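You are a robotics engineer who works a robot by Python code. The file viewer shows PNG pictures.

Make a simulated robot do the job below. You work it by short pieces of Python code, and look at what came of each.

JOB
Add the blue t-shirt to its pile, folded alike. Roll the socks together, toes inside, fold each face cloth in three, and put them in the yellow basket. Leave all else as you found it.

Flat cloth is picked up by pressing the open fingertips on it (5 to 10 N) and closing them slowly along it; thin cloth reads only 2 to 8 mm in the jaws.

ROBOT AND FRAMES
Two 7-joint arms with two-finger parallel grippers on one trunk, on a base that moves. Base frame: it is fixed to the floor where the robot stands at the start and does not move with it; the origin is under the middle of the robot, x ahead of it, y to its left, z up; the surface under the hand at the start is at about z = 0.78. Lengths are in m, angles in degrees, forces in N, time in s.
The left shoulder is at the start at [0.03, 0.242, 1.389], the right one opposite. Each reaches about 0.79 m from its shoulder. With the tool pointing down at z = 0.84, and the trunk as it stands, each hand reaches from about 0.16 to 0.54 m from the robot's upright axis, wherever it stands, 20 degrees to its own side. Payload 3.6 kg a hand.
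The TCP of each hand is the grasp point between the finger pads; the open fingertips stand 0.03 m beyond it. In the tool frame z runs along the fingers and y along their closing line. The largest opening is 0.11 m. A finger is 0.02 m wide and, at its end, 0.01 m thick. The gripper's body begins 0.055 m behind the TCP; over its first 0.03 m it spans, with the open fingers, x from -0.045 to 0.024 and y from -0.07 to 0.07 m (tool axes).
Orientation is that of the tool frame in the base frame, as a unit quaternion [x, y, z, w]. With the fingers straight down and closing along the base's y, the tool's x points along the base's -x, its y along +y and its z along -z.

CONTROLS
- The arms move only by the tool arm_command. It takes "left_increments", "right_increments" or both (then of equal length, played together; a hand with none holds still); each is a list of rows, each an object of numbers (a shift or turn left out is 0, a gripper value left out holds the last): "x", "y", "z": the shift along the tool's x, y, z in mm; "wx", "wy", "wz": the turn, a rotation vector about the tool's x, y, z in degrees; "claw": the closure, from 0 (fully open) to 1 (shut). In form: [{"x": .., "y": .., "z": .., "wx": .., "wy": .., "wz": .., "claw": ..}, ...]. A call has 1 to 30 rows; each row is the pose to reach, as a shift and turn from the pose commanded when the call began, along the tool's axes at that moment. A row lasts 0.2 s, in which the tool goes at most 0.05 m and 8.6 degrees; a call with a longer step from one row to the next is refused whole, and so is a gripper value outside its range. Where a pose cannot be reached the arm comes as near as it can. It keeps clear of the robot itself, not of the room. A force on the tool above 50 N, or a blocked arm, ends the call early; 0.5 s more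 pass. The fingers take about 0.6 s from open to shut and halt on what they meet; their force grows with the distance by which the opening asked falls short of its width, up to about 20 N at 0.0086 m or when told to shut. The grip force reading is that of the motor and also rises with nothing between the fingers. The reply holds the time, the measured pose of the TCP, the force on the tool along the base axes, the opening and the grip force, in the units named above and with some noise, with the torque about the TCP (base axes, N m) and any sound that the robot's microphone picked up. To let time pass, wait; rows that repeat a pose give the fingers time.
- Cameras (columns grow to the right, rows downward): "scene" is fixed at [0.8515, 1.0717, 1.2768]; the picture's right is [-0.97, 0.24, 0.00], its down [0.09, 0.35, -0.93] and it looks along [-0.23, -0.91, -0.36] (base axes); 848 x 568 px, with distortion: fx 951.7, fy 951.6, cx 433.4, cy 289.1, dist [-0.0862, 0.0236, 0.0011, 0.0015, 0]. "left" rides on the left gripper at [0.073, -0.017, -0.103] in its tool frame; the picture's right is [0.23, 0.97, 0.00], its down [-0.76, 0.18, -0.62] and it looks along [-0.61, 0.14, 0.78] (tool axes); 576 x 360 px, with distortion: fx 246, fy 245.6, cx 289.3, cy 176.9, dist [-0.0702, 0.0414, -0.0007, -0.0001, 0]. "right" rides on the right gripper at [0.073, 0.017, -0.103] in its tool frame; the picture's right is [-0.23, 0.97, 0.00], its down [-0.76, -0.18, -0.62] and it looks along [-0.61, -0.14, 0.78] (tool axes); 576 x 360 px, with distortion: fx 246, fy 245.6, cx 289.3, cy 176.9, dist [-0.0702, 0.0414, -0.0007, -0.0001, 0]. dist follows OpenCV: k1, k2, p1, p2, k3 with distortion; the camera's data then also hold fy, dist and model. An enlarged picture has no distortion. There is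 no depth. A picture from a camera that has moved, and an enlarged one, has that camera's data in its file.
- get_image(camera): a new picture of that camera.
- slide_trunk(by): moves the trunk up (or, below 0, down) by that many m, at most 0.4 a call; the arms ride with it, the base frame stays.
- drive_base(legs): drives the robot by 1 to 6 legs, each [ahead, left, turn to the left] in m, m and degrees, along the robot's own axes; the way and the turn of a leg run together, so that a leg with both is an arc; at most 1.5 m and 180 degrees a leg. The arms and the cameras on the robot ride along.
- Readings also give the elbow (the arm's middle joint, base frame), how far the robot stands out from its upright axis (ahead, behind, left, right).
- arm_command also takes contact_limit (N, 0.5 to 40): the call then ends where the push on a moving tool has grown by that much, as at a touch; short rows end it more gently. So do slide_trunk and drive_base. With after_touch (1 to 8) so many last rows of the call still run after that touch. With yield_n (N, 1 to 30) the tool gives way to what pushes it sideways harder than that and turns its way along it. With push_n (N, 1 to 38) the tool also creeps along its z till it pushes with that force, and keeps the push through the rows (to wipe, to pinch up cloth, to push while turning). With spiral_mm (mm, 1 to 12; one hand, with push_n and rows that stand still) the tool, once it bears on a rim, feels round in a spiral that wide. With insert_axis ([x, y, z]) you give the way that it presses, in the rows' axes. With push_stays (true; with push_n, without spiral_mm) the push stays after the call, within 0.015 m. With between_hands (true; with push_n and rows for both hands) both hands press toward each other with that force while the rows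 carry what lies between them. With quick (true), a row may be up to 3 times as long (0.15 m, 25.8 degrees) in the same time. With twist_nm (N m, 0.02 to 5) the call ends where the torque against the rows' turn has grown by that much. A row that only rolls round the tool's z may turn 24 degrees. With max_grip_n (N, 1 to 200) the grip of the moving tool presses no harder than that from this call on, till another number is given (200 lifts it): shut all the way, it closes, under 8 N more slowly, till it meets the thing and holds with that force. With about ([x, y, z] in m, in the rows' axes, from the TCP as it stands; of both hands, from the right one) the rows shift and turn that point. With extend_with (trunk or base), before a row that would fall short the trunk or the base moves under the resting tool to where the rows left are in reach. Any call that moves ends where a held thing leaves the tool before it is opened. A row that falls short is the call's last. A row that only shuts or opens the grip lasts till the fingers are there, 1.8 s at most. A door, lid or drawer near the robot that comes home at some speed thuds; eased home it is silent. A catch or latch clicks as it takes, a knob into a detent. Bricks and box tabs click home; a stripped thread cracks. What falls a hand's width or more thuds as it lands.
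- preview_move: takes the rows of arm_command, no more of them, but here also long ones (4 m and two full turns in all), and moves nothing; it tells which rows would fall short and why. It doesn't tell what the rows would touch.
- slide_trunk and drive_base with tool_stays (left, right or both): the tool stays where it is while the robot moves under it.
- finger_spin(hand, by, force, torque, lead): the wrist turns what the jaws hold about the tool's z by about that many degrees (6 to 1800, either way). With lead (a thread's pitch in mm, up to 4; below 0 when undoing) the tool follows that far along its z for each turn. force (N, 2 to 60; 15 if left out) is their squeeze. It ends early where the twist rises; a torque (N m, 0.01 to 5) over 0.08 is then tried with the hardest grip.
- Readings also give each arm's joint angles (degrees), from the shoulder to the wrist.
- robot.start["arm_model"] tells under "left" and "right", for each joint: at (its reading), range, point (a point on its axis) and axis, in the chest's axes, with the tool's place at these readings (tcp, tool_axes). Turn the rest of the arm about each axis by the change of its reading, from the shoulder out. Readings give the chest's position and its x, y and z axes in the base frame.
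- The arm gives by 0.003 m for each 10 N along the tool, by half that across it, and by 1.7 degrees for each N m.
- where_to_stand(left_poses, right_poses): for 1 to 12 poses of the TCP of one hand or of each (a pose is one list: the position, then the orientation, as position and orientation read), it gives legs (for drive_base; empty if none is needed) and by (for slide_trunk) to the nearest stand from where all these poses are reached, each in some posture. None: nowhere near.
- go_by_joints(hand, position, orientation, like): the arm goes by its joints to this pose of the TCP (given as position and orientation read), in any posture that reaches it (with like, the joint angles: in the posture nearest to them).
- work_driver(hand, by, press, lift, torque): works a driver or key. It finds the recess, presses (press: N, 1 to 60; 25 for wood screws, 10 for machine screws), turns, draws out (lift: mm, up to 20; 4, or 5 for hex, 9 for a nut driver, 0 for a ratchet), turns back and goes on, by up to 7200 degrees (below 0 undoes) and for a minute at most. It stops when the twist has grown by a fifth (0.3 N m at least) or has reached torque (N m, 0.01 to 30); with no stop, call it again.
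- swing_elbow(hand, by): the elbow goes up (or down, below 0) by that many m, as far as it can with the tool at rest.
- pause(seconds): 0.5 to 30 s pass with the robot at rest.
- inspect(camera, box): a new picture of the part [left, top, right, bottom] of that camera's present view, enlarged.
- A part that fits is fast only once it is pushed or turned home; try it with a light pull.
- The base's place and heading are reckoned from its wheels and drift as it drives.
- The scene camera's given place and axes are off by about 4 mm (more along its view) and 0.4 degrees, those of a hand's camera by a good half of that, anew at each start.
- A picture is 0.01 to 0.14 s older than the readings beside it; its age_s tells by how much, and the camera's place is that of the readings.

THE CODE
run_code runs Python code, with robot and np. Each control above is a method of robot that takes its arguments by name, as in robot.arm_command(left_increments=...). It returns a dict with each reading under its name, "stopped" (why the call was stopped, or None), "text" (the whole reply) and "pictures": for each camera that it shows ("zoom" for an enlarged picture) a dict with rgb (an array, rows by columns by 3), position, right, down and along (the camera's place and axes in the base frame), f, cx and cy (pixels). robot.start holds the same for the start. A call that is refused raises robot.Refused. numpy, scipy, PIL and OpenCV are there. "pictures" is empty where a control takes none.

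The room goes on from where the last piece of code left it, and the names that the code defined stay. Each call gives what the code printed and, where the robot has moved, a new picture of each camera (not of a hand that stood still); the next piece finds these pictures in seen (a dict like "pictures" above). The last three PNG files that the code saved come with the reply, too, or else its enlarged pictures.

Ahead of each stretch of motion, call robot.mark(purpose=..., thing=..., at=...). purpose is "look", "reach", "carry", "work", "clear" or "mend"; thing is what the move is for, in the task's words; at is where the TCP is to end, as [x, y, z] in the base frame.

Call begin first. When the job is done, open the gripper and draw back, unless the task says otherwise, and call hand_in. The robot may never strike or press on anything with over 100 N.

Request:
begin()

```text
The code runs in /workdir/runs/start0.
time_s: 0.0
left_position: [0.3958, 0.232, 1.0023]
left_orientation: [-0.003, 1.0, 0.002, -0.004]
left_force: [0.0, 0.0, 0.0]
left_ft_torque: [0.0, 0.0, 0.0]
left_finger_gap: 0.11
left_gripper_force: 0.0
left_joint angles: [20.7, 25.5, -26.6, 103.8, 86.0, -139.3, 85.2]
left_elbow: [0.1479, 0.3642, 1.1258]
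right_position: [0.3883, -0.1404, 0.9975]
right_orientation: [0.002, 1.0, -0.003, -0.001]
right_force: [0.0, 0.0, 0.0]
right_ft_torque: [0.0, 0.0, 0.0]
right_finger_gap: 0.11
right_gripper_force: 0.0
right_joint angles: [79.1, 31.6, -112.1, 101.8, -129.5, 77.0, -125.2]
right_elbow: [0.3002, -0.3821, 1.318]
trunk travel left (down, up): [-0.503, 0.26]
robot x, y, heading: [-0.0032, -0.001, -0.1]
stands out: [0.45, 0.27, 0.44, 0.45]
chest position: [0.0101, -0.0001, 1.3893]
chest axes: [[0.9996, 0.0, -0.0272], [0.0, 1.0, 0.0], [0.0272, 0.0, 0.9996]]
at 0 s; pictures: scene, right, left
```

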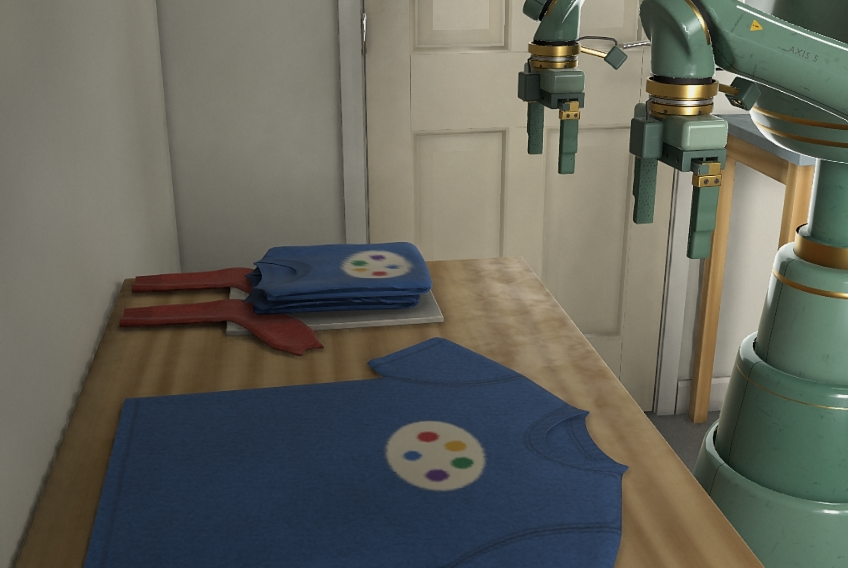

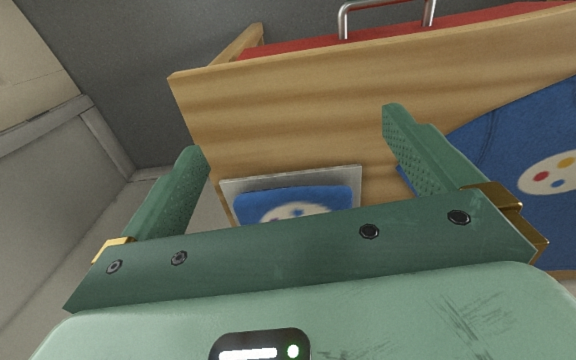

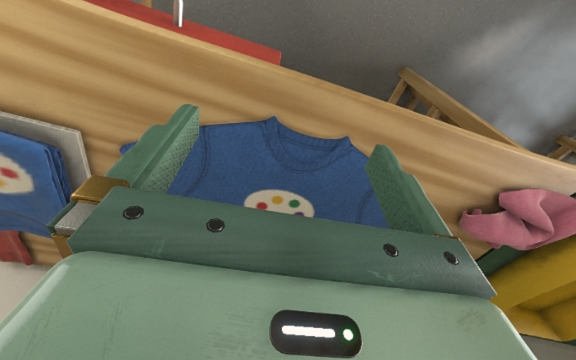

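```python
import numpy as np, cv2, json
from PIL import Image
print(robot.start.keys())
for k,v in robot.start['pictures'].items():
    print(k,{a:(b if a!='rgb' else b.shape) for a,b in v.items()})
print(robot.start['arm_model'])
print(robot.start['text'])
r=robot.inspect(camera='scene',box=[100,200,480,400])
print(r['text'])
Image.fromarray(r['pictures']['zoom']['rgb']).save('z1.png')
print({a:(b if a!='rgb' else b.shape) for a,b in r['pictures']['zoom'].items()})
```

```text
dict_keys(['stopped', 'text', 'time_s', 'left_position', 'left_orientation', 'left_force', 'left_ft_torque', 'left_finger_gap', 'left_gripper_force', 'left_joint angles', 'left_elbow', 'right_position', 'right_orientation', 'right_force', 'right_ft_torque', 'right_finger_gap', 'right_gripper_force', 'right_joint angles', 'right_elbow', 'trunk travel left (down, up)', 'robot x, y, heading', 'stands out', 'chest position', 'chest axes', 'pictures', 'arm_model'])
scene {'position': array([0.8515, 1.0717, 1.2768]), 'right': array([-0.9699,  0.2436,  0.    ]), 'down': array([ 0.0871,  0.3465, -0.934 ]), 'along': array([-0.2276, -0.9058, -0.3573]), 'f': 951.7, 'cx': 433.4, 'cy': 289.1, 'fy': 951.6, 'dist': array([-0.0862,  0.0236,  0.0011,  0.0015,  0.    ]), 'model': 'radial', 'age_s': 0.037, 'rgb': (568, 848, 3)}
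right {'position': array([ 0.3155, -0.1227,  1.0989]), 'right': array([ 0.2314,  0.9729, -0.0056]), 'down': array([ 0.7617, -0.1776,  0.623 ]), 'along': array([ 0.6052, -0.1484, -0.7822]), 'f': 246.0, 'cx': 289.3, 'cy': 176.9, 'fy': 245.6, 'dist': array([-0.0702,  0.0414, -0.0007, -0.0001,  0.    ]), 'model': 'radial', 'age_s': 0.021, 'rgb': (360, 576, 3)}
left {'position': array([0.3252, 0.2133, 1.1053]), 'right': array([-0.233 ,  0.9724,  0.0063]), 'down': array([0.7652, 0.1793, 0.6183]), 'along': array([ 0.6002,  0.149 , -0.7859]), 'f': 246.0, 'cx': 289.3, 'cy': 176.9, 'fy': 245.6, 'dist': array([-0.0702,  0.0414, -0.0007, -0.0001,  0.    ]), 'model': 'radial', 'age_s': 0.024, 'rgb': (360, 576, 3)}
{'left': {'at': [20.68, 25.52, -26.58, 103.76, 85.99, -139.34, 85.24], 'range': [[-66.0, 170.0], [-23.0, 147.0], [-147.0, 147.0], [2.0, 144.0], [-164.0, 164.0], [-164.0, 164.0], [-172.0, 172.0]], 'point': [[0.0195, 0.1737, 0.0002], [0.0195, 0.2417, 0.0002], [0.0493, 0.2821, -0.0788], [0.1454, 0.3644, -0.2592], [0.2347, 0.3282, -0.2515], [0.3919, 0.2313, -0.1863], [0.393, 0.2315, -0.2413]], 'axis': [[0.0, -1.0, 0.0], [0.9354, 0.0, 0.3535], [-0.319, -0.4308, 0.8442], [-0.2824, -0.807, -0.5186], [-0.8028, 0.4947, -0.3327], [-0.8722, -0.0799, 0.4825], [-0.0199, -0.0041, 0.9998]], 'slides': [False, False, False, False, False, False, False], 'tcp': [0.3957, 0.2321, -0.3763], 'tool_axes': [[-0.9998, -0.007, -0.02], [-0.0071, 1.0, 0.004], [0.0199, 0.0041, -0.9998]]}, 'right': {'at': [79.09, 31.64, -112.14, 101.84, -129.48, 76.96, -125.19], 'range': [[-66.0, 170.0], [-23.0, 147.0], [-147.0, 147.0], [2.0, 144.0], [-164.0, 164.0], [-164.0, 164.0], [-172.0, 172.0]], 'point': [[0.0195, -0.1737, 0.0003], [0.0195, -0.2417, 0.0003], [0.0977, -0.2908, -0.0148], [0.2921, -0.3824, -0.0634], [0.3392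, -0.3116, -0.1094], [0.3834, -0.1393, -0.1915], [0.3849, -0.1397, -0.2464]], 'axis': [[0.0, -1.0, 0.0], [-0.1889, 0.0, -0.982], [0.836, -0.5246, -0.1609], [0.3691, 0.3209, 0.8722], [0.2258, 0.8794, -0.4191], [-0.6929, 0.4982, -0.5213], [0.0258, -0.0061, -0.9997]], 'slides': [False, False, False, False, False, False, False], 'tcp': [0.3884, -0.1405, -0.3814], 'tool_axes': [[-0.9997, 0.0032, -0.0258], [0.0034, 1.0, -0.006], [0.0258, -0.0061, -0.9997]]}}
time_s: 0.0
left_position: [0.3958, 0.232, 1.0023]
left_orientation: [-0.003, 1.0, 0.002, -0.004]
left_force: [0.0, 0.0, 0.0]
left_ft_torque: [0.0, 0.0, 0.0]
left_finger_gap: 0.11
left_gripper_force: 0.0
left_joint angles: [20.7, 25.5, -26.6, 103.8, 86.0, -139.3, 85.2]
left_elbow: [0.1479, 0.3642, 1.1258]
right_position: [0.3883, -0.1404, 0.9975]
right_orientation: [0.002, 1.0, -0.003, -0.001]
right_force: [0.0, 0.0, 0.0]
right_ft_torque: [0.0, 0.0, 0.0]
right_finger_gap: 0.11
right_gripper_force: 0.0
right_joint angles: [79.1, 31.6, -112.1, 101.8, -129.5, 77.0, -125.2]
right_elbow: [0.3002, -0.3821, 1.318]
trunk travel left (down, up): [-0.503, 0.26]
robot x, y, heading: [-0.0032, -0.001, -0.1]
stands out: [0.45, 0.27, 0.44, 0.45]
chest position: [0.0101, -0.0001, 1.3893]
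chest axes: [[0.9996, 0.0, -0.0272], [0.0, 1.0, 0.0], [0.0272, 0.0, 0.9996]]
2.21 times; it has an f, cx and cy of its own
{'position': array([0.8515, 1.0717, 1.2768]), 'right': array([-0.9699,  0.2436,  0.    ]), 'down': array([ 0.0871,  0.3465, -0.934 ]), 'along': array([-0.2276, -0.9058, -0.3573]), 'f': 2099.4, 'cx': 745.0, 'cy': 261.7, 'age_s': 0.037, 'rgb': (572, 848, 3)}
at 0 s; pictures: z1.png
```

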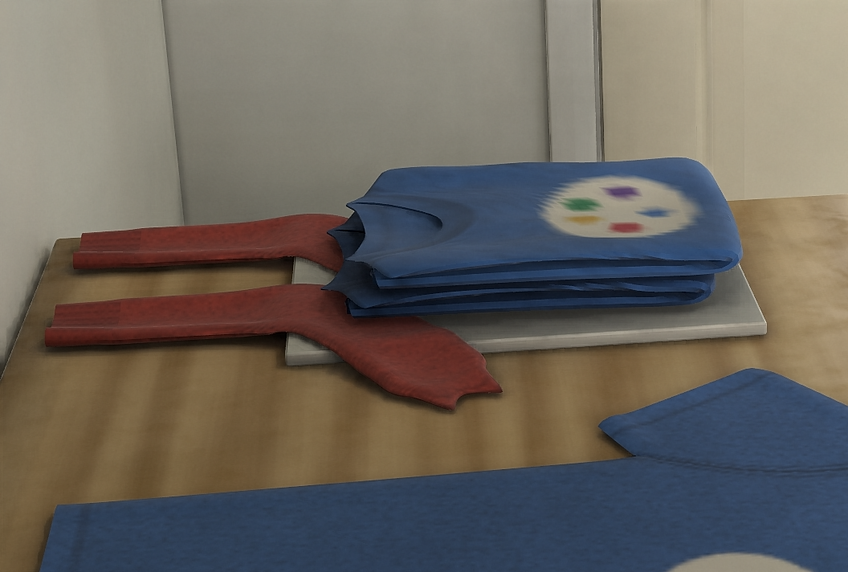

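```python
from scipy.spatial.transform import Rotation as R
def ray(p,u,v):
    if 'dist' in p and p['dist'] is not None:
        K=np.array([[p['f'],0,p['cx']],[0,p.get('fy',p['f']),p['cy']],[0,0,1.]])
        x,y=cv2.undistortPoints(np.array([[[u,v]]],float),K,np.array(p['dist'],float))[0,0]
    else:
        x=(u-p['cx'])/p['f']; y=(v-p['cy'])/p.get('fy',p['f'])
    d=x*np.array(p['right'])+y*np.array(p['down'])+np.array(p['along'])
    return np.array(p['position']),d/np.linalg.norm(d)
def hit(p,u,v,z=0.78):
    o,d=ray(p,u,v); return o+d*(z-o[2])/d[2]
def proj(p,X):
    X=np.atleast_2d(np.array(X,float))-np.array(p['position'])
    M=np.array([p['right'],p['down'],p['along']]); c=X@M.T
    x=c[:,0]/c[:,2]; y=c[:,1]/c[:,2]
    if 'dist' in p and p['dist'] is not None:
        k1,k2,p1,p2,k3=p['dist']; r2=x*x+y*y; f=1+k1*r2+k2*r2*r2+k3*r2**3
        x,y=x*f+2*p1*x*y+p2*(r2+2*x*x), y*f+p1*(r2+2*y*y)+2*p2*x*y
    uv=np.stack([p['f']*x+p['cx'],p.get('fy',p['f'])*y+p['cy']],1)
    uv[c[:,2]<=0.01]=-1e4
    return uv
def tri(*obs):
    A=np.zeros((3,3));b=np.zeros(3)
    rs=[ray(*o) for o in obs]
    for o,d in rs:
        P=np.eye(3)-np.outer(d,d);A+=P;b+=P@o
    X=np.linalg.solve(A,b)
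    return X,[np.linalg.norm(np.cross(X-o,d)) for o,d in rs]
def ortho(p,x0,x1,y0,y1,z=0.78,s=1000,grid=0.05,name=None):
    # top view: up = +x, left = +y
    W=int((y1-y0)*s);H=int((x1-x0)*s)
    ys=y1-(np.arange(W)+.5)/s; xs=x1-(np.arange(H)+.5)/s
    Y,X=np.meshgrid(ys,xs)
    P=np.stack([X.ravel(),Y.ravel(),np.full(X.size,z)],1)
    uv=proj(p,P)
    c=(P-np.array(p['position']))@np.array([p['right'],p['down'],p['along']]).T
    bad=(c[:,0]**2+c[:,1]**2)>(2.0*c[:,2])**2
    uv[bad]=-1e4
    uv=uv.astype(np.float32)
    im=cv2.remap(np.ascontiguousarray(p['rgb']),uv[:,0].reshape(H,W),uv[:,1].reshape(H,W),cv2.INTER_CUBIC)
    if grid:
        ov=im.copy()
        for x in np.arange(np.ceil(x0/grid)*grid,x1,grid):
            r=int((x1-x)*s); cv2.line(ov,(0,r),(W,r),(255,255,255),1)
        for y in np.arange(np.ceil(y0/grid)*grid,y1,grid):
            c_=int((y1-y)*s); cv2.line(ov,(c_,0),(c_,H),(255,255,255),1)
        im=cv2.addWeighted(ov,0.25,im,0.75,0)
        for x in np.arange(np.ceil(x0/grid)*grid,x1,grid):
            r=int((x1-x)*s); cv2.putText(im,'%.2f'%x,(2,r-2),cv2.FONT_HERSHEY_SIMPLEX,0.35,(255,255,0),1)
        for y in np.arange(np.ceil(y0/grid)*grid,y1,grid):
            c_=int((y1-y)*s); cv2.putText(im,'%.2f'%y,(c_-12,10),cv2.FONT_HERSHEY_SIMPLEX,0.35,(255,255,0),1)
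    if name: Image.fromarray(im).save(name)
    return im
def zoom(cam,box,name=None,gain=1.0):
    p=robot.inspect(camera=cam,box=box)['pictures']['zoom']
    if name: Image.fromarray(np.clip(p['rgb']*float(gain),0,255).astype(np.uint8)).save(name)
    return p
np.set_printoptions(precision=4,suppress=True)
P0=robot.start['pictures']
ortho(P0['scene'],0.2,1.1,-0.65,0.6,s=900,name='o1.png')
zl=zoom('left',[400,120,576,340],'z2.png')
zs=zoom('scene',[235,225,455,345],'z3.png',1.5)
```

```text
at 0 s; pictures: o1.png, z2.png, z3.png
```

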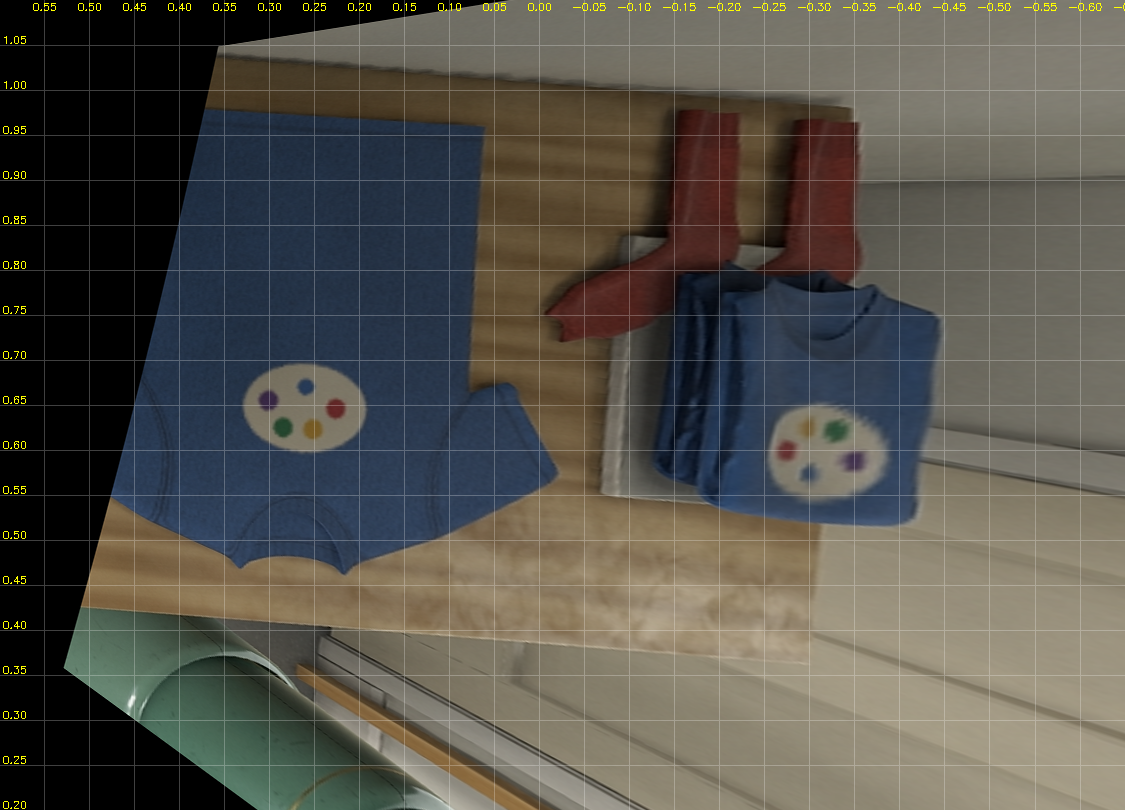

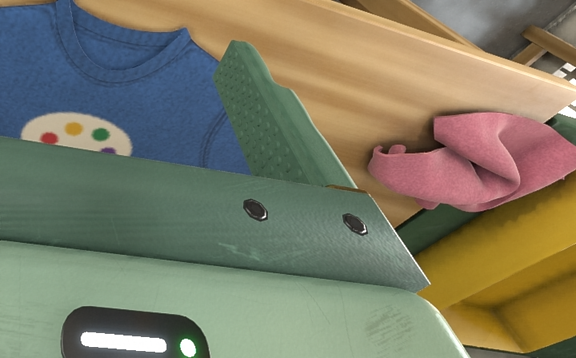

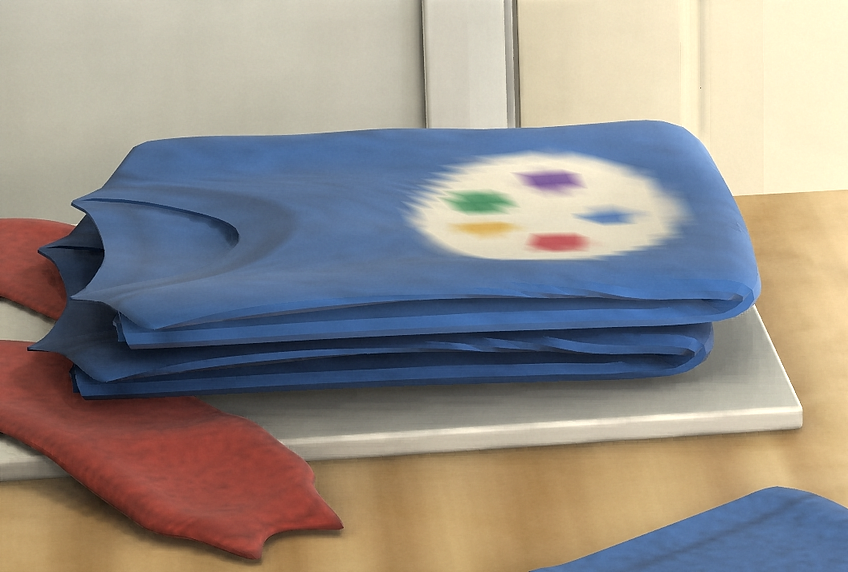

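```python
Qd=[0,1,0,0]
for x in [0.55,0.6,0.65,0.7,0.75,0.8,0.85,0.9,0.95]:
    r=robot.where_to_stand(left_poses=[[x,0.25,0.81]+Qd])
    print(x,r['text'])
ortho(P0['left'],0.2,1.1,-0.3,1.2,s=800,name='o1.png')
ortho(P0['right'],0.2,1.1,-0.6,0.6,s=800,name='o2.png')
zs=zoom('scene',[200,245,340,365],'z3.png',1.8)
```

```text
0.55 legs: []
by: -0.3
0.6 legs: []
by: -0.4
0.65 legs: [[0.075, 0.0, 0.0]]
by: -0.3
0.7 legs: [[0.075, 0.0, 0.0]]
by: -0.4
0.75 legs: [[0.15, 0.075, 0.0]]
by: -0.4
0.8 legs: [[0.225, 0.0, 0.0]]
by: -0.3
0.85 legs: [[0.225, 0.0, 0.0], [0.0, 0.0, -15.0]]
by: -0.3
0.9 legs: [[0.225, 0.0, 0.0], [0.0, 0.0, -30.0]]
by: -0.3
0.95 legs: [[0.225, 0.15, 0.0], [0.0, 0.0, -60.0]]
by: -0.3
at 0 s; pictures: scene, o1.png, o2.png, z3.png
```

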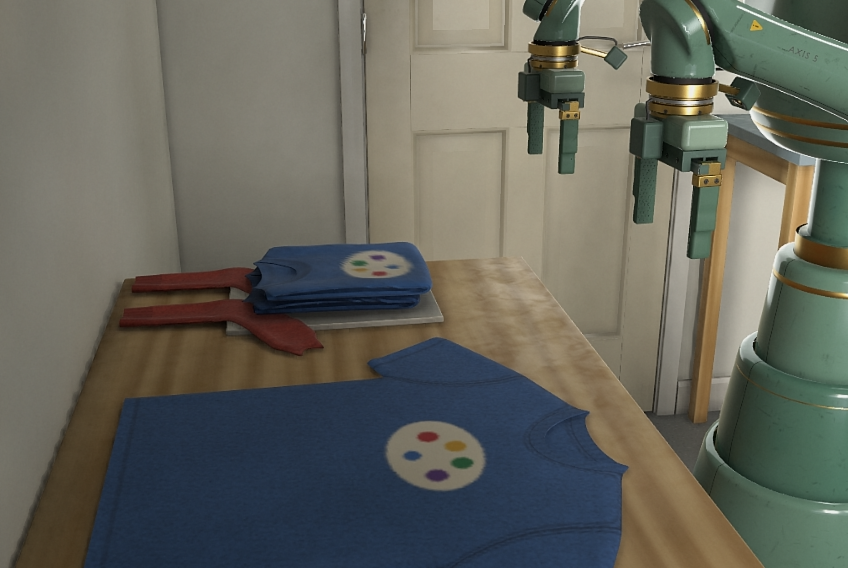

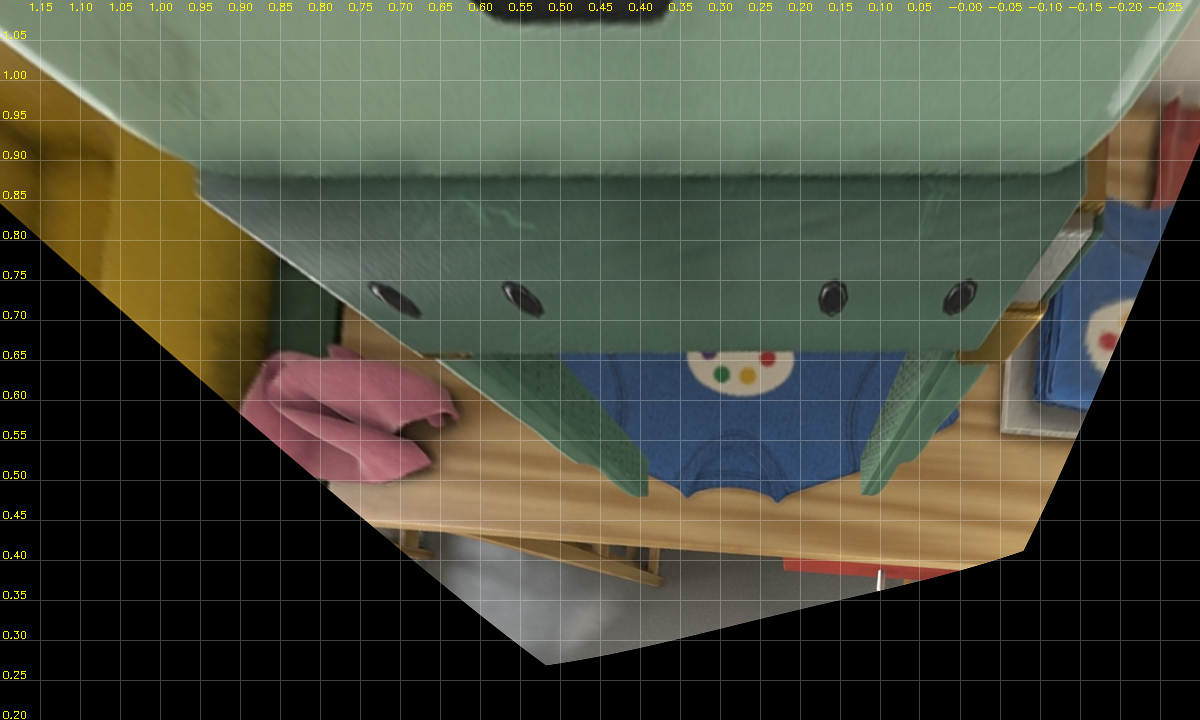

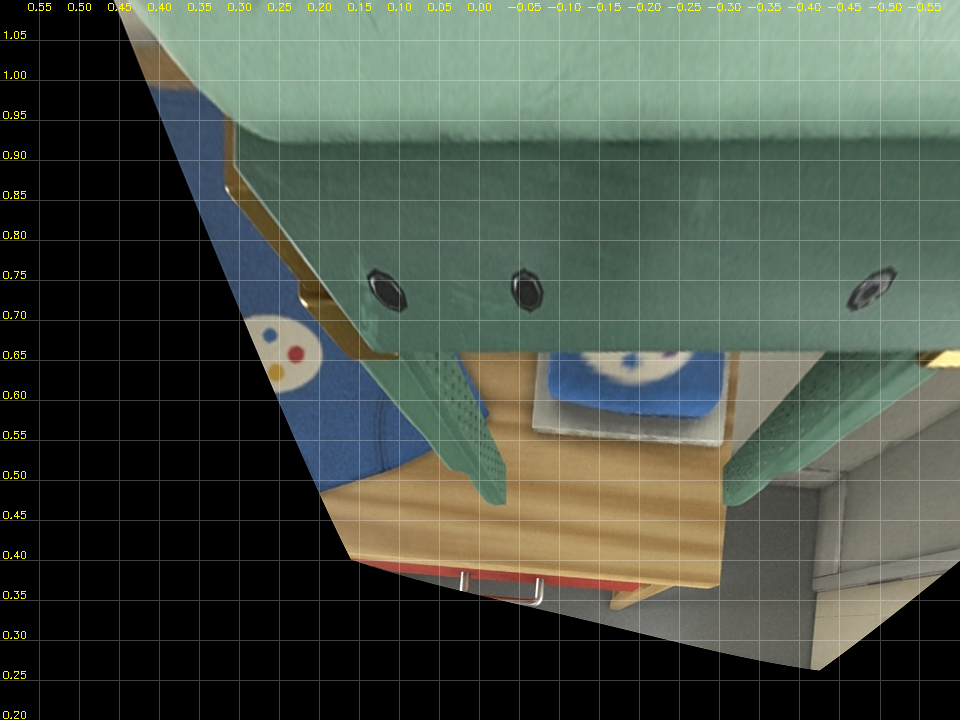

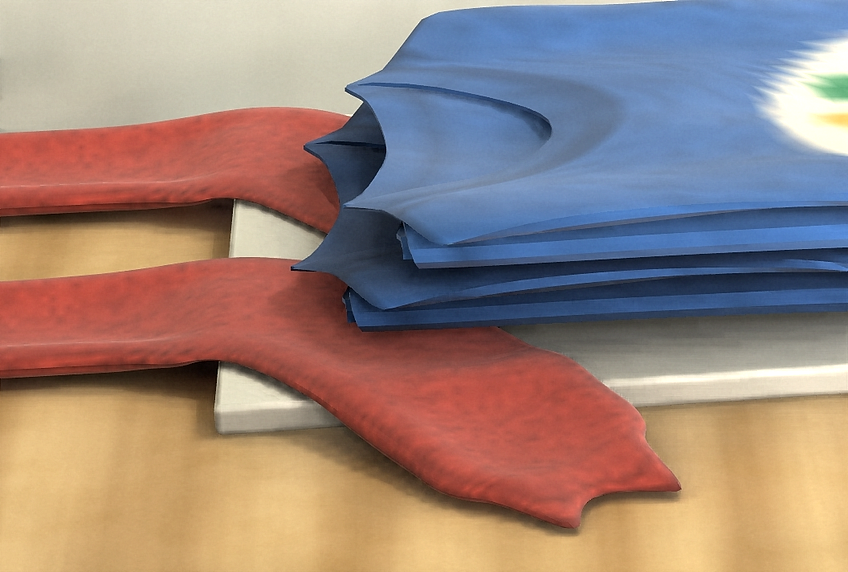

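```python
from scipy.spatial.transform import Slerp
from scipy.interpolate import CubicSpline, PchipInterpolator
S=dict(robot.start)
def upd(r):
    for k,v in r.items():
        if k not in('pictures',): S[k]=v
    return r
RD=R.from_quat([0,1,0,0])
def ori(yaw=0,tilt=0,roll=0):
    # yaw about base z; tilt>0: fingers point ahead (about closing axis); roll>0: fingers point to the hand's left
    return R.from_euler('z',yaw,degrees=True)*R.from_euler('y',-tilt,degrees=True)*R.from_euler('x',roll,degrees=True)*RD
def pose(h): return np.array(S[h+'_position'],float),R.from_quat(S[h+'_orientation'])
def claw_of(gap): return float(np.clip(1-gap/0.11,0,1))
def rows_from(h,poses,claws=None):
    p0,r0=pose(h); out=[]
    for i,(p,r) in enumerate(poses):
        d=r0.inv().apply(np.array(p)-p0)*1000; w=(r0.inv()*r).as_rotvec(degrees=True)
        row=dict(x=d[0],y=d[1],z=d[2],wx=w[0],wy=w[1],wz=w[2])
        row={k:round(float(v),2) for k,v in row.items()}
        if claws is not None and claws[i] is not None: row['claw']=round(float(claws[i]),4)
        out.append(row)
    return out
def dense(h,wps,N=400):
    # smooth path through waypoints [(p,R)], starting at the present pose
    p0,r0=pose(h); ps=[p0]+[np.array(w[0],float) for w in wps]; rs=[r0]+[w[1] for w in wps]
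    return ps,rs
def plan(paths,v=0.035,w=6.5,n=None,ease=True):
    # paths: {hand:[(p,R),...]} equal number of waypoints; common timing
    D={h:dense(h,wp) for h,wp in paths.items()}
    m=len(next(iter(D.values()))[0])
    seg=np.zeros(m-1)
    for h,(ps,rs) in D.items():
        for i in range(m-1):
            seg[i]=max(seg[i],np.linalg.norm(ps[i+1]-ps[i])/v,np.degrees((rs[i].inv()*rs[i+1]).magnitude())/w,1e-3)
    t=np.r_[0,np.cumsum(seg)]
    k=n or int(np.ceil(t[-1]+(2 if ease else 0)))
    k=max(k,1)
    while True:
        wgt=np.ones(k)
        if ease and k>=5: wgt[0]=wgt[-1]=0.35; wgt[1]=wgt[-2]=0.75
        elif ease and k>=3: wgt[0]=wgt[-1]=0.6
        tt=np.cumsum(wgt)/wgt.sum()*t[-1]; tt[-1]=t[-1]
        out={};ok=True
        for h,(ps,rs) in D.items():
            P=PchipInterpolator(t,np.array(ps))(tt) if m>2 else np.array([ps[0]+(ps[1]-ps[0])*a/t[-1] for a in tt])
            Q=Slerp(t,R.concatenate(rs))(np.clip(tt,0,t[-1]))
            out[h]=[(P[i],Q[i]) for i in range(k)]
            pp=[ps[0]]+list(P); qq=[rs[0]]+[Q[i] for i in range(k)]
            for i in range(k):
                if np.linalg.norm(pp[i+1]-pp[i])>0.048 or np.degrees((qq[i].inv()*qq[i+1]).magnitude())>8.3: ok=False
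        if ok: return out
        k+=1
def brief(r=None):
    for h in('left','right'):
        p,q=pose(h)
        print(h,p,'z_ax',q.apply([0,0,1]).round(2),'y_ax',q.apply([0,1,0]).round(2),'F',S[h+'_force'],'gap',S[h+'_finger_gap'],'gf',S[h+'_gripper_force'],'elb',S[h+'_elbow'])
    print('t',S['time_s'],'base',S['robot x, y, heading'],'chest',S['chest position'],'stopped',S.get('stopped'))
def run_poses(out,gaps=None,preview=False,**kw):
    k=len(next(iter(out.values())))
    cl={}
    for h in out:
        g=None if gaps is None else gaps.get(h)
        if g is None: cl[h]=[None]*k
        elif np.isscalar(g):
            c0=claw_of(S[h+'_finger_gap']); c1=claw_of(g); kk=max(1,min(k,int(k*0.7)))
            cl[h]=[c0+(c1-c0)*min(1,(i+1)/kk) for i in range(k)]
        else: cl[h]=[None if a is None else claw_of(a) for a in g]
    if preview:
        idx=np.unique(np.linspace(0,k-1,min(k,30)).round().astype(int))
        r=robot.preview_move(**{h+'_increments':rows_from(h,[out[h][i] for i in idx]) for h in out}); print(k,'rows;',r['text']); return r
    nch=int(np.ceil(k/30)); b=np.linspace(0,k,nch+1).round().astype(int)
    for a,e in zip(b[:-1],b[1:]):
        r=upd(robot.arm_command(**{h+'_increments':rows_from(h,out[h][a:e],cl[h][a:e]) for h in out},**kw))
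        if r['stopped']: print('STOPPED',r['stopped']); break
    return r
def move(paths,gaps=None,v=0.035,w=6.5,n=None,preview=False,ease=True,**kw):
    return run_poses(plan(paths,v,w,n,ease),gaps,preview,**kw)
def pic(cam): return robot.get_image(camera=cam)['pictures'][cam]
look={'left':[([0.40,0.52,1.25],ori(12,8))],'right':[([0.42,-0.12,1.2],ori(0,8))]}
r=move(look,preview=True)
print(r.keys())
```

```text
13 rows; every row is in reach
dict_keys(['stopped', 'text', 'every row is in reach', 'pictures'])
at 0 s; pictures: scene
```

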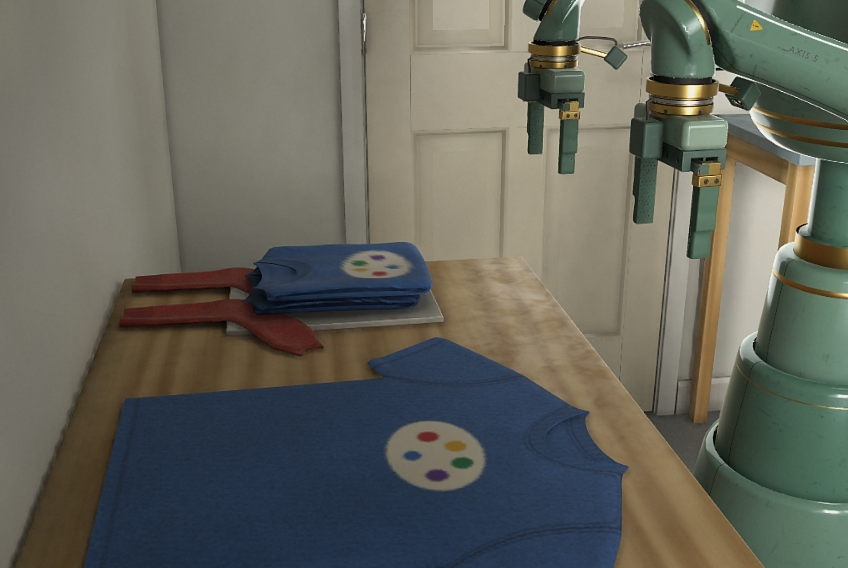

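```python
robot.mark(purpose='look',thing='face cloths, yellow basket and the pile',at=[0.40,0.52,1.25])
r=move(look); brief(); print(r['text'])
```

```text
left [0.3996 0.5205 1.2505] z_ax [ 0.14  0.03 -0.99] y_ax [-0.2   0.98 -0.  ] F [0.0, -0.1, -0.1] gap 0.11 gf 0.0 elb [0.1119, 0.5352, 1.317]
right [ 0.4198 -0.1197  1.2002] z_ax [ 0.14 -0.   -0.99] y_ax [-0.01  1.   -0.  ] F [-0.1, 0.2, -0.2] gap 0.11 gf 0.1 elb [0.3021, -0.3903, 1.4388]
t 3.0 base [-0.0032, -0.001, -0.1] chest [0.0103, 0.0002, 1.3901] stopped None
time_s: 3.0
left_position: [0.3996, 0.5205, 1.2505]
left_orientation: [-0.102, 0.992, 0.007, 0.069]
left_force: [0.0, -0.1, -0.1]
left_ft_torque: [0.03, -0.01, 0.01]
left_finger_gap: 0.11
left_gripper_force: 0.0
left_joint angles: [34.9, 71.0, -9.3, 96.9, 126.8, -140.4, 75.4]
left_elbow: [0.1119, 0.5352, 1.317]
right_position: [0.4198, -0.1197, 1.2002]
right_orientation: [-0.003, 0.998, -0.001, 0.068]
right_force: [-0.1, 0.2, -0.2]
right_ft_torque: [-0.03, -0.01, 0.0]
right_finger_gap: 0.11
right_gripper_force: 0.1
right_joint angles: [103.2, 33.3, -104.0, 112.2, -119.4, 93.0, -129.5]
right_elbow: [0.3021, -0.3903, 1.4388]
left joints allow a turn about the tool's z of: [260.0, -100.0]
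right joints allow a turn about the tool's z of: [330.0, -50.0]
trunk travel left (down, up): [-0.503, 0.26]
robot x, y, heading: [-0.0032, -0.001, -0.1]
stands out: [0.46, 0.27, 0.6, 0.46]
chest position: [0.0103, 0.0002, 1.3901]
chest axes: [[0.9996, 0.0, -0.027], [0.0, 1.0, -0.0001], [0.027, 0.0001, 0.9996]]
at 3 s; pictures: scene, right, left
```

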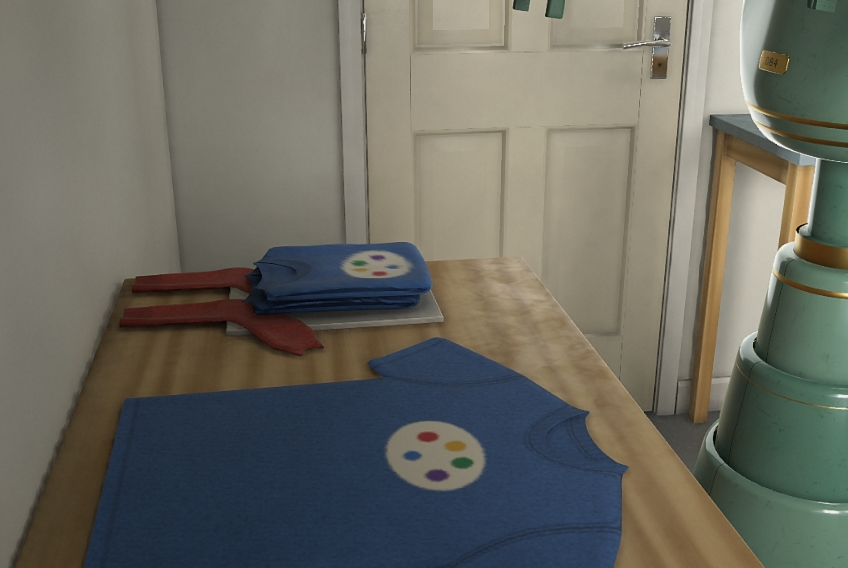

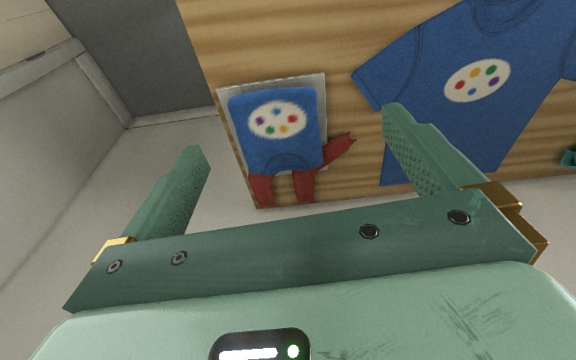

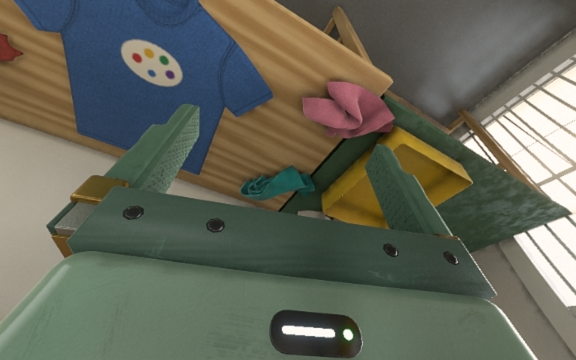

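```python
P1={k:v for k,v in seen.items()}
ortho(P1['left'],0.3,1.2,-0.1,1.4,s=850,name='o1.png')
ortho(P1['right'],0.35,1.1,-0.45,0.65,s=1100,name='o2.png')
zl1=zoom('left',[225,60,485,230],'z2.png',1.3)
```

```text
at 3 s; pictures: o1.png, o2.png, z2.png
```

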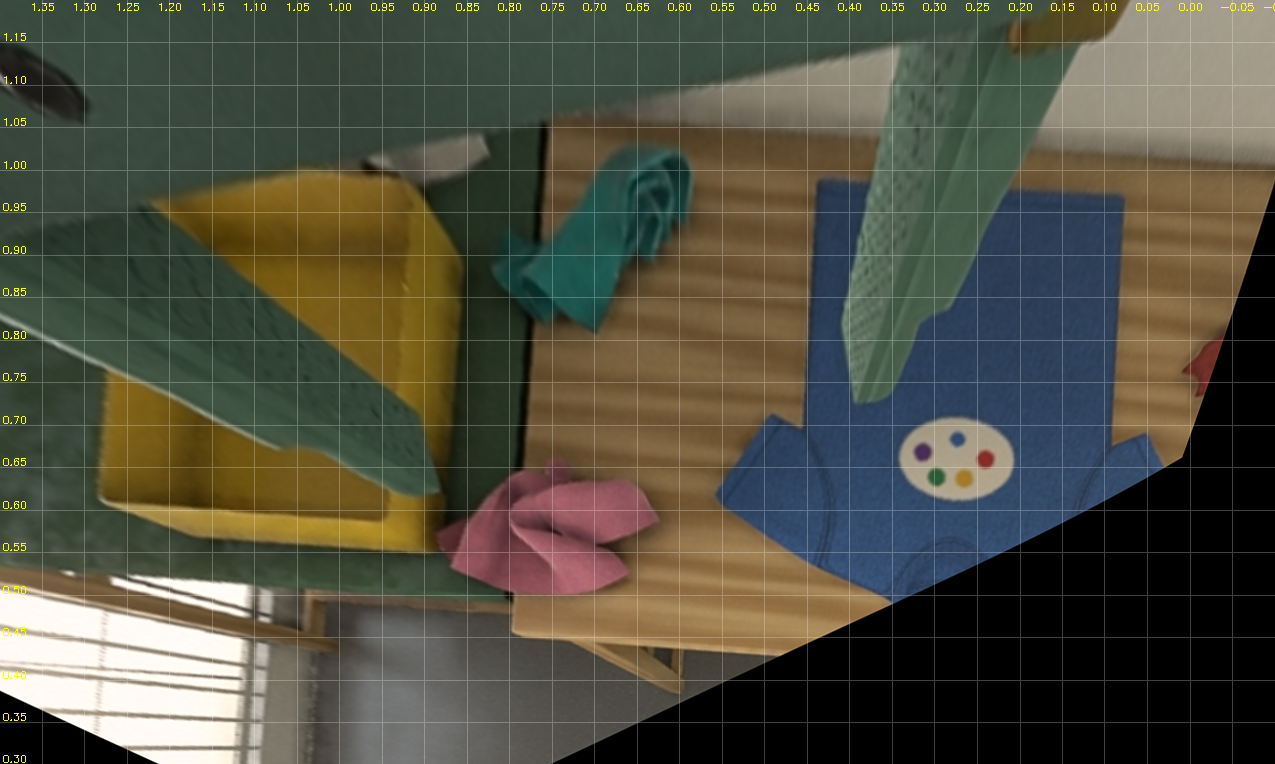

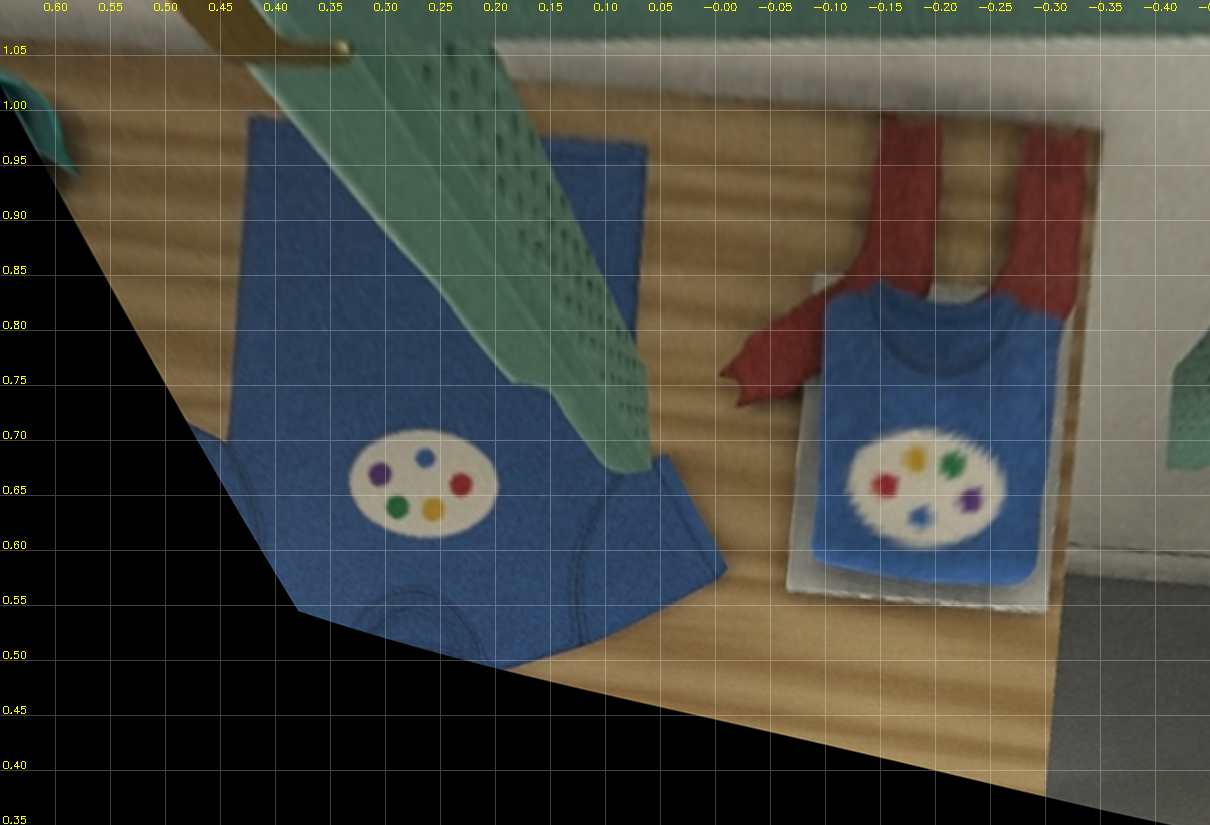

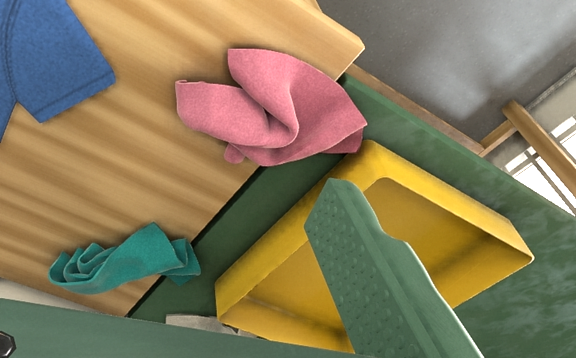

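```python
zr1=zoom('right',[200,65,380,215],'z1.png',1.3)
zl2=zoom('left',[290,70,410,150],'z2.png',1.2)
zl3=zoom('left',[230,150,340,225],'z3.png',1.6)
```

```text
at 3 s; pictures: z1.png, z2.png, z3.png
```

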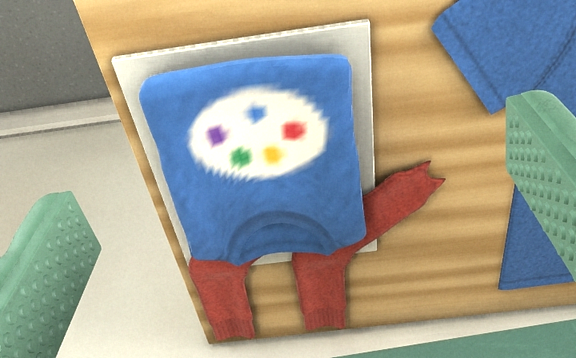

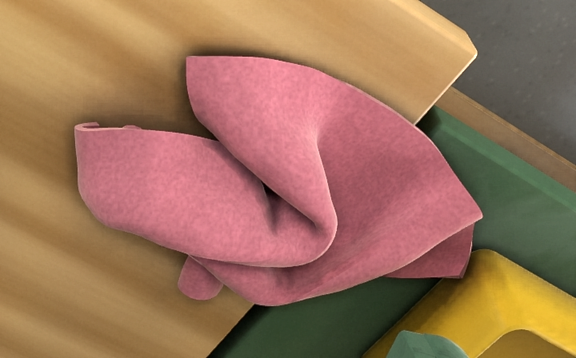

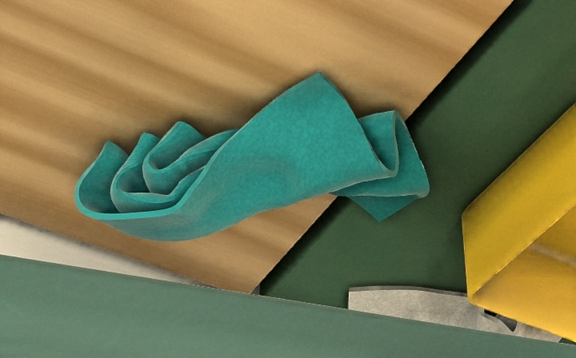

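```python
zl4=zoom('left',[280,190,360,240],'z1.png',1.6)
def blobs(p,box=None):
    im=p['rgb'].astype(float); hsv=cv2.cvtColor(p['rgb'],cv2.COLOR_RGB2HSV).astype(int)
    return hsv
# print dots: triangulate between scene, right and left
def dot(p,u,v,r=4):
    im=cv2.GaussianBlur(p['rgb'].astype(np.float32),(0,0),0.6); c=im[int(round(v)),int(round(u))]
    m=(np.linalg.norm(im-c,axis=2)<35).astype(np.uint8); n,l=cv2.connectedComponents(m)
    k=l[int(round(v)),int(round(u))]; yy,xx=np.nonzero(l==k); return xx.mean(),yy.mean(),len(xx)
sc=P1['scene']
for nm,a,b,c in [('red',(428,437),(460,86),(137,58)),('purple',(437,475),(495,81),(170,75)),('green',(462,463),(491,70),(164,61))]:
    A=dot(sc,*a);B=dot(P1['right'],*b);C=dot(P1['left'],*c)
    print(nm,A,B,C,tri((sc,*A[:2]),(P1['right'],*B[:2]),(P1['left'],*C[:2])),tri((P1['right'],*B[:2]),(P1['left'],*C[:2])))
zs=zoom('scene',[235,225,455,345])
for nm,a,b in [('red',(556,242),(294,131)),('purple',(552,180),(217,135)),('green',(478,202),(241,157)),('collarL',(71,297),(329,256)),('collarR',(72,203),(227,265)),('boardNL',(802,408),(369,20))]:
    print(nm,tri((zs,*a),(zr1,*b)))
ortho(zr1,0.5,1.0,-0.4,0.05,z=0.845,s=1800,name='o1.png',grid=0.025)
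```

```text
red (np.float64(427.3211678832117), np.float64(436.35766423357666), 137) (np.float64(459.5121951219512), np.float64(84.41463414634147), 41) (np.float64(136.55555555555554), np.float64(57.46666666666667), 45) (array([0.6546, 0.2358, 0.7832]), [np.float64(0.006907349475128972), np.float64(0.0069977503631513775), np.float64(0.00640501078580361)]) (array([0.6644, 0.2365, 0.7714]), [np.float64(8.916970727563608e-06), np.float64(8.916970727429148e-06)])
purple (np.float64(436.59887005649716), np.float64(474.954802259887), 177) (np.float64(493.4347826086956), np.float64(80.93478260869566), 46) (np.float64(169.64864864864865), np.float64(74.21621621621621), 37) (array([0.6635, 0.3095, 0.783 ]), [np.float64(0.006899362131737116), np.float64(0.007412122586926681), np.float64(0.006075469143210311)]) (array([0.6736, 0.3114, 0.7711]), [np.float64(0.0004007889071906576), np.float64(0.00040078890719069026)])
green (np.float64(461.8258064516129), np.float64(462.4967741935484), 155) (np.float64(490.8333333333333), np.float64(69.58333333333333), 48) (np.float64(163.68421052631578), np.float64(60.078947368421055), 38) (array([0.6343, 0.2939, 0.7833]), [np.float64(0.007167446775946531), np.float64(0.007342274598027862), np.float64(0.006033267454325491)]) (array([0.6438, 0.2954, 0.7716]), [np.float64(0.00011232873034678745), np.float64(0.00011232873034665387)])
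red (array([ 0.6255, -0.1475,  0.8283]), [np.float64(0.0031403418323711517), np.float64(0.0031403418323712306)])
purple (array([ 0.6132, -0.218 ,  0.8273]), [np.float64(0.0030746483436588047), np.float64(0.003074648343658844)])
green (array([ 0.6438, -0.2038,  0.8258]), [np.float64(0.0026561738481795886), np.float64(0.0026561738481794194)])
collarL (array([ 0.7984, -0.1441,  0.825 ]), [np.float64(0.0032926893655467328), np.float64(0.003292689365546423)])
collarR (array([ 0.7899, -0.2629,  0.8185]), [np.float64(0.0031519985646057515), np.float64(0.0031519985646055134)])
boardNL (array([ 0.5563, -0.0641,  0.7898]), [np.float64(0.0036658917934787954), np.float64(0.003665891793478711)])
at 3 s; pictures: z1.png, o1.png
```

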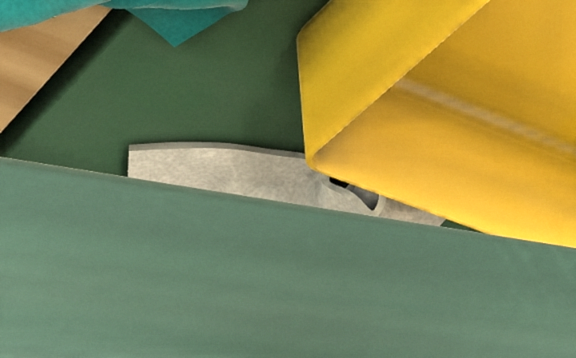

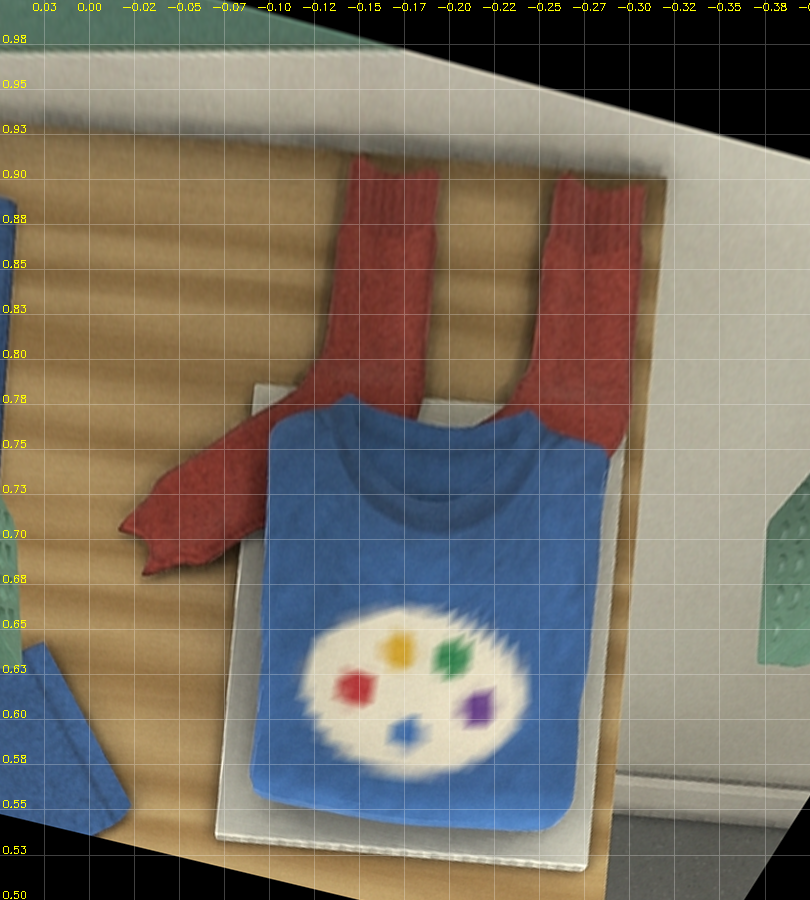

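```python
a=zoom('scene',[510,390,650,490],'z1.png',1.7)
b=zoom('scene',[350,325,490,405],'z2.png',1.7)
c=zoom('scene',[70,380,210,480],'z3.png',2.2)
```

```text
at 3 s; pictures: z1.png, z2.png, z3.png
```

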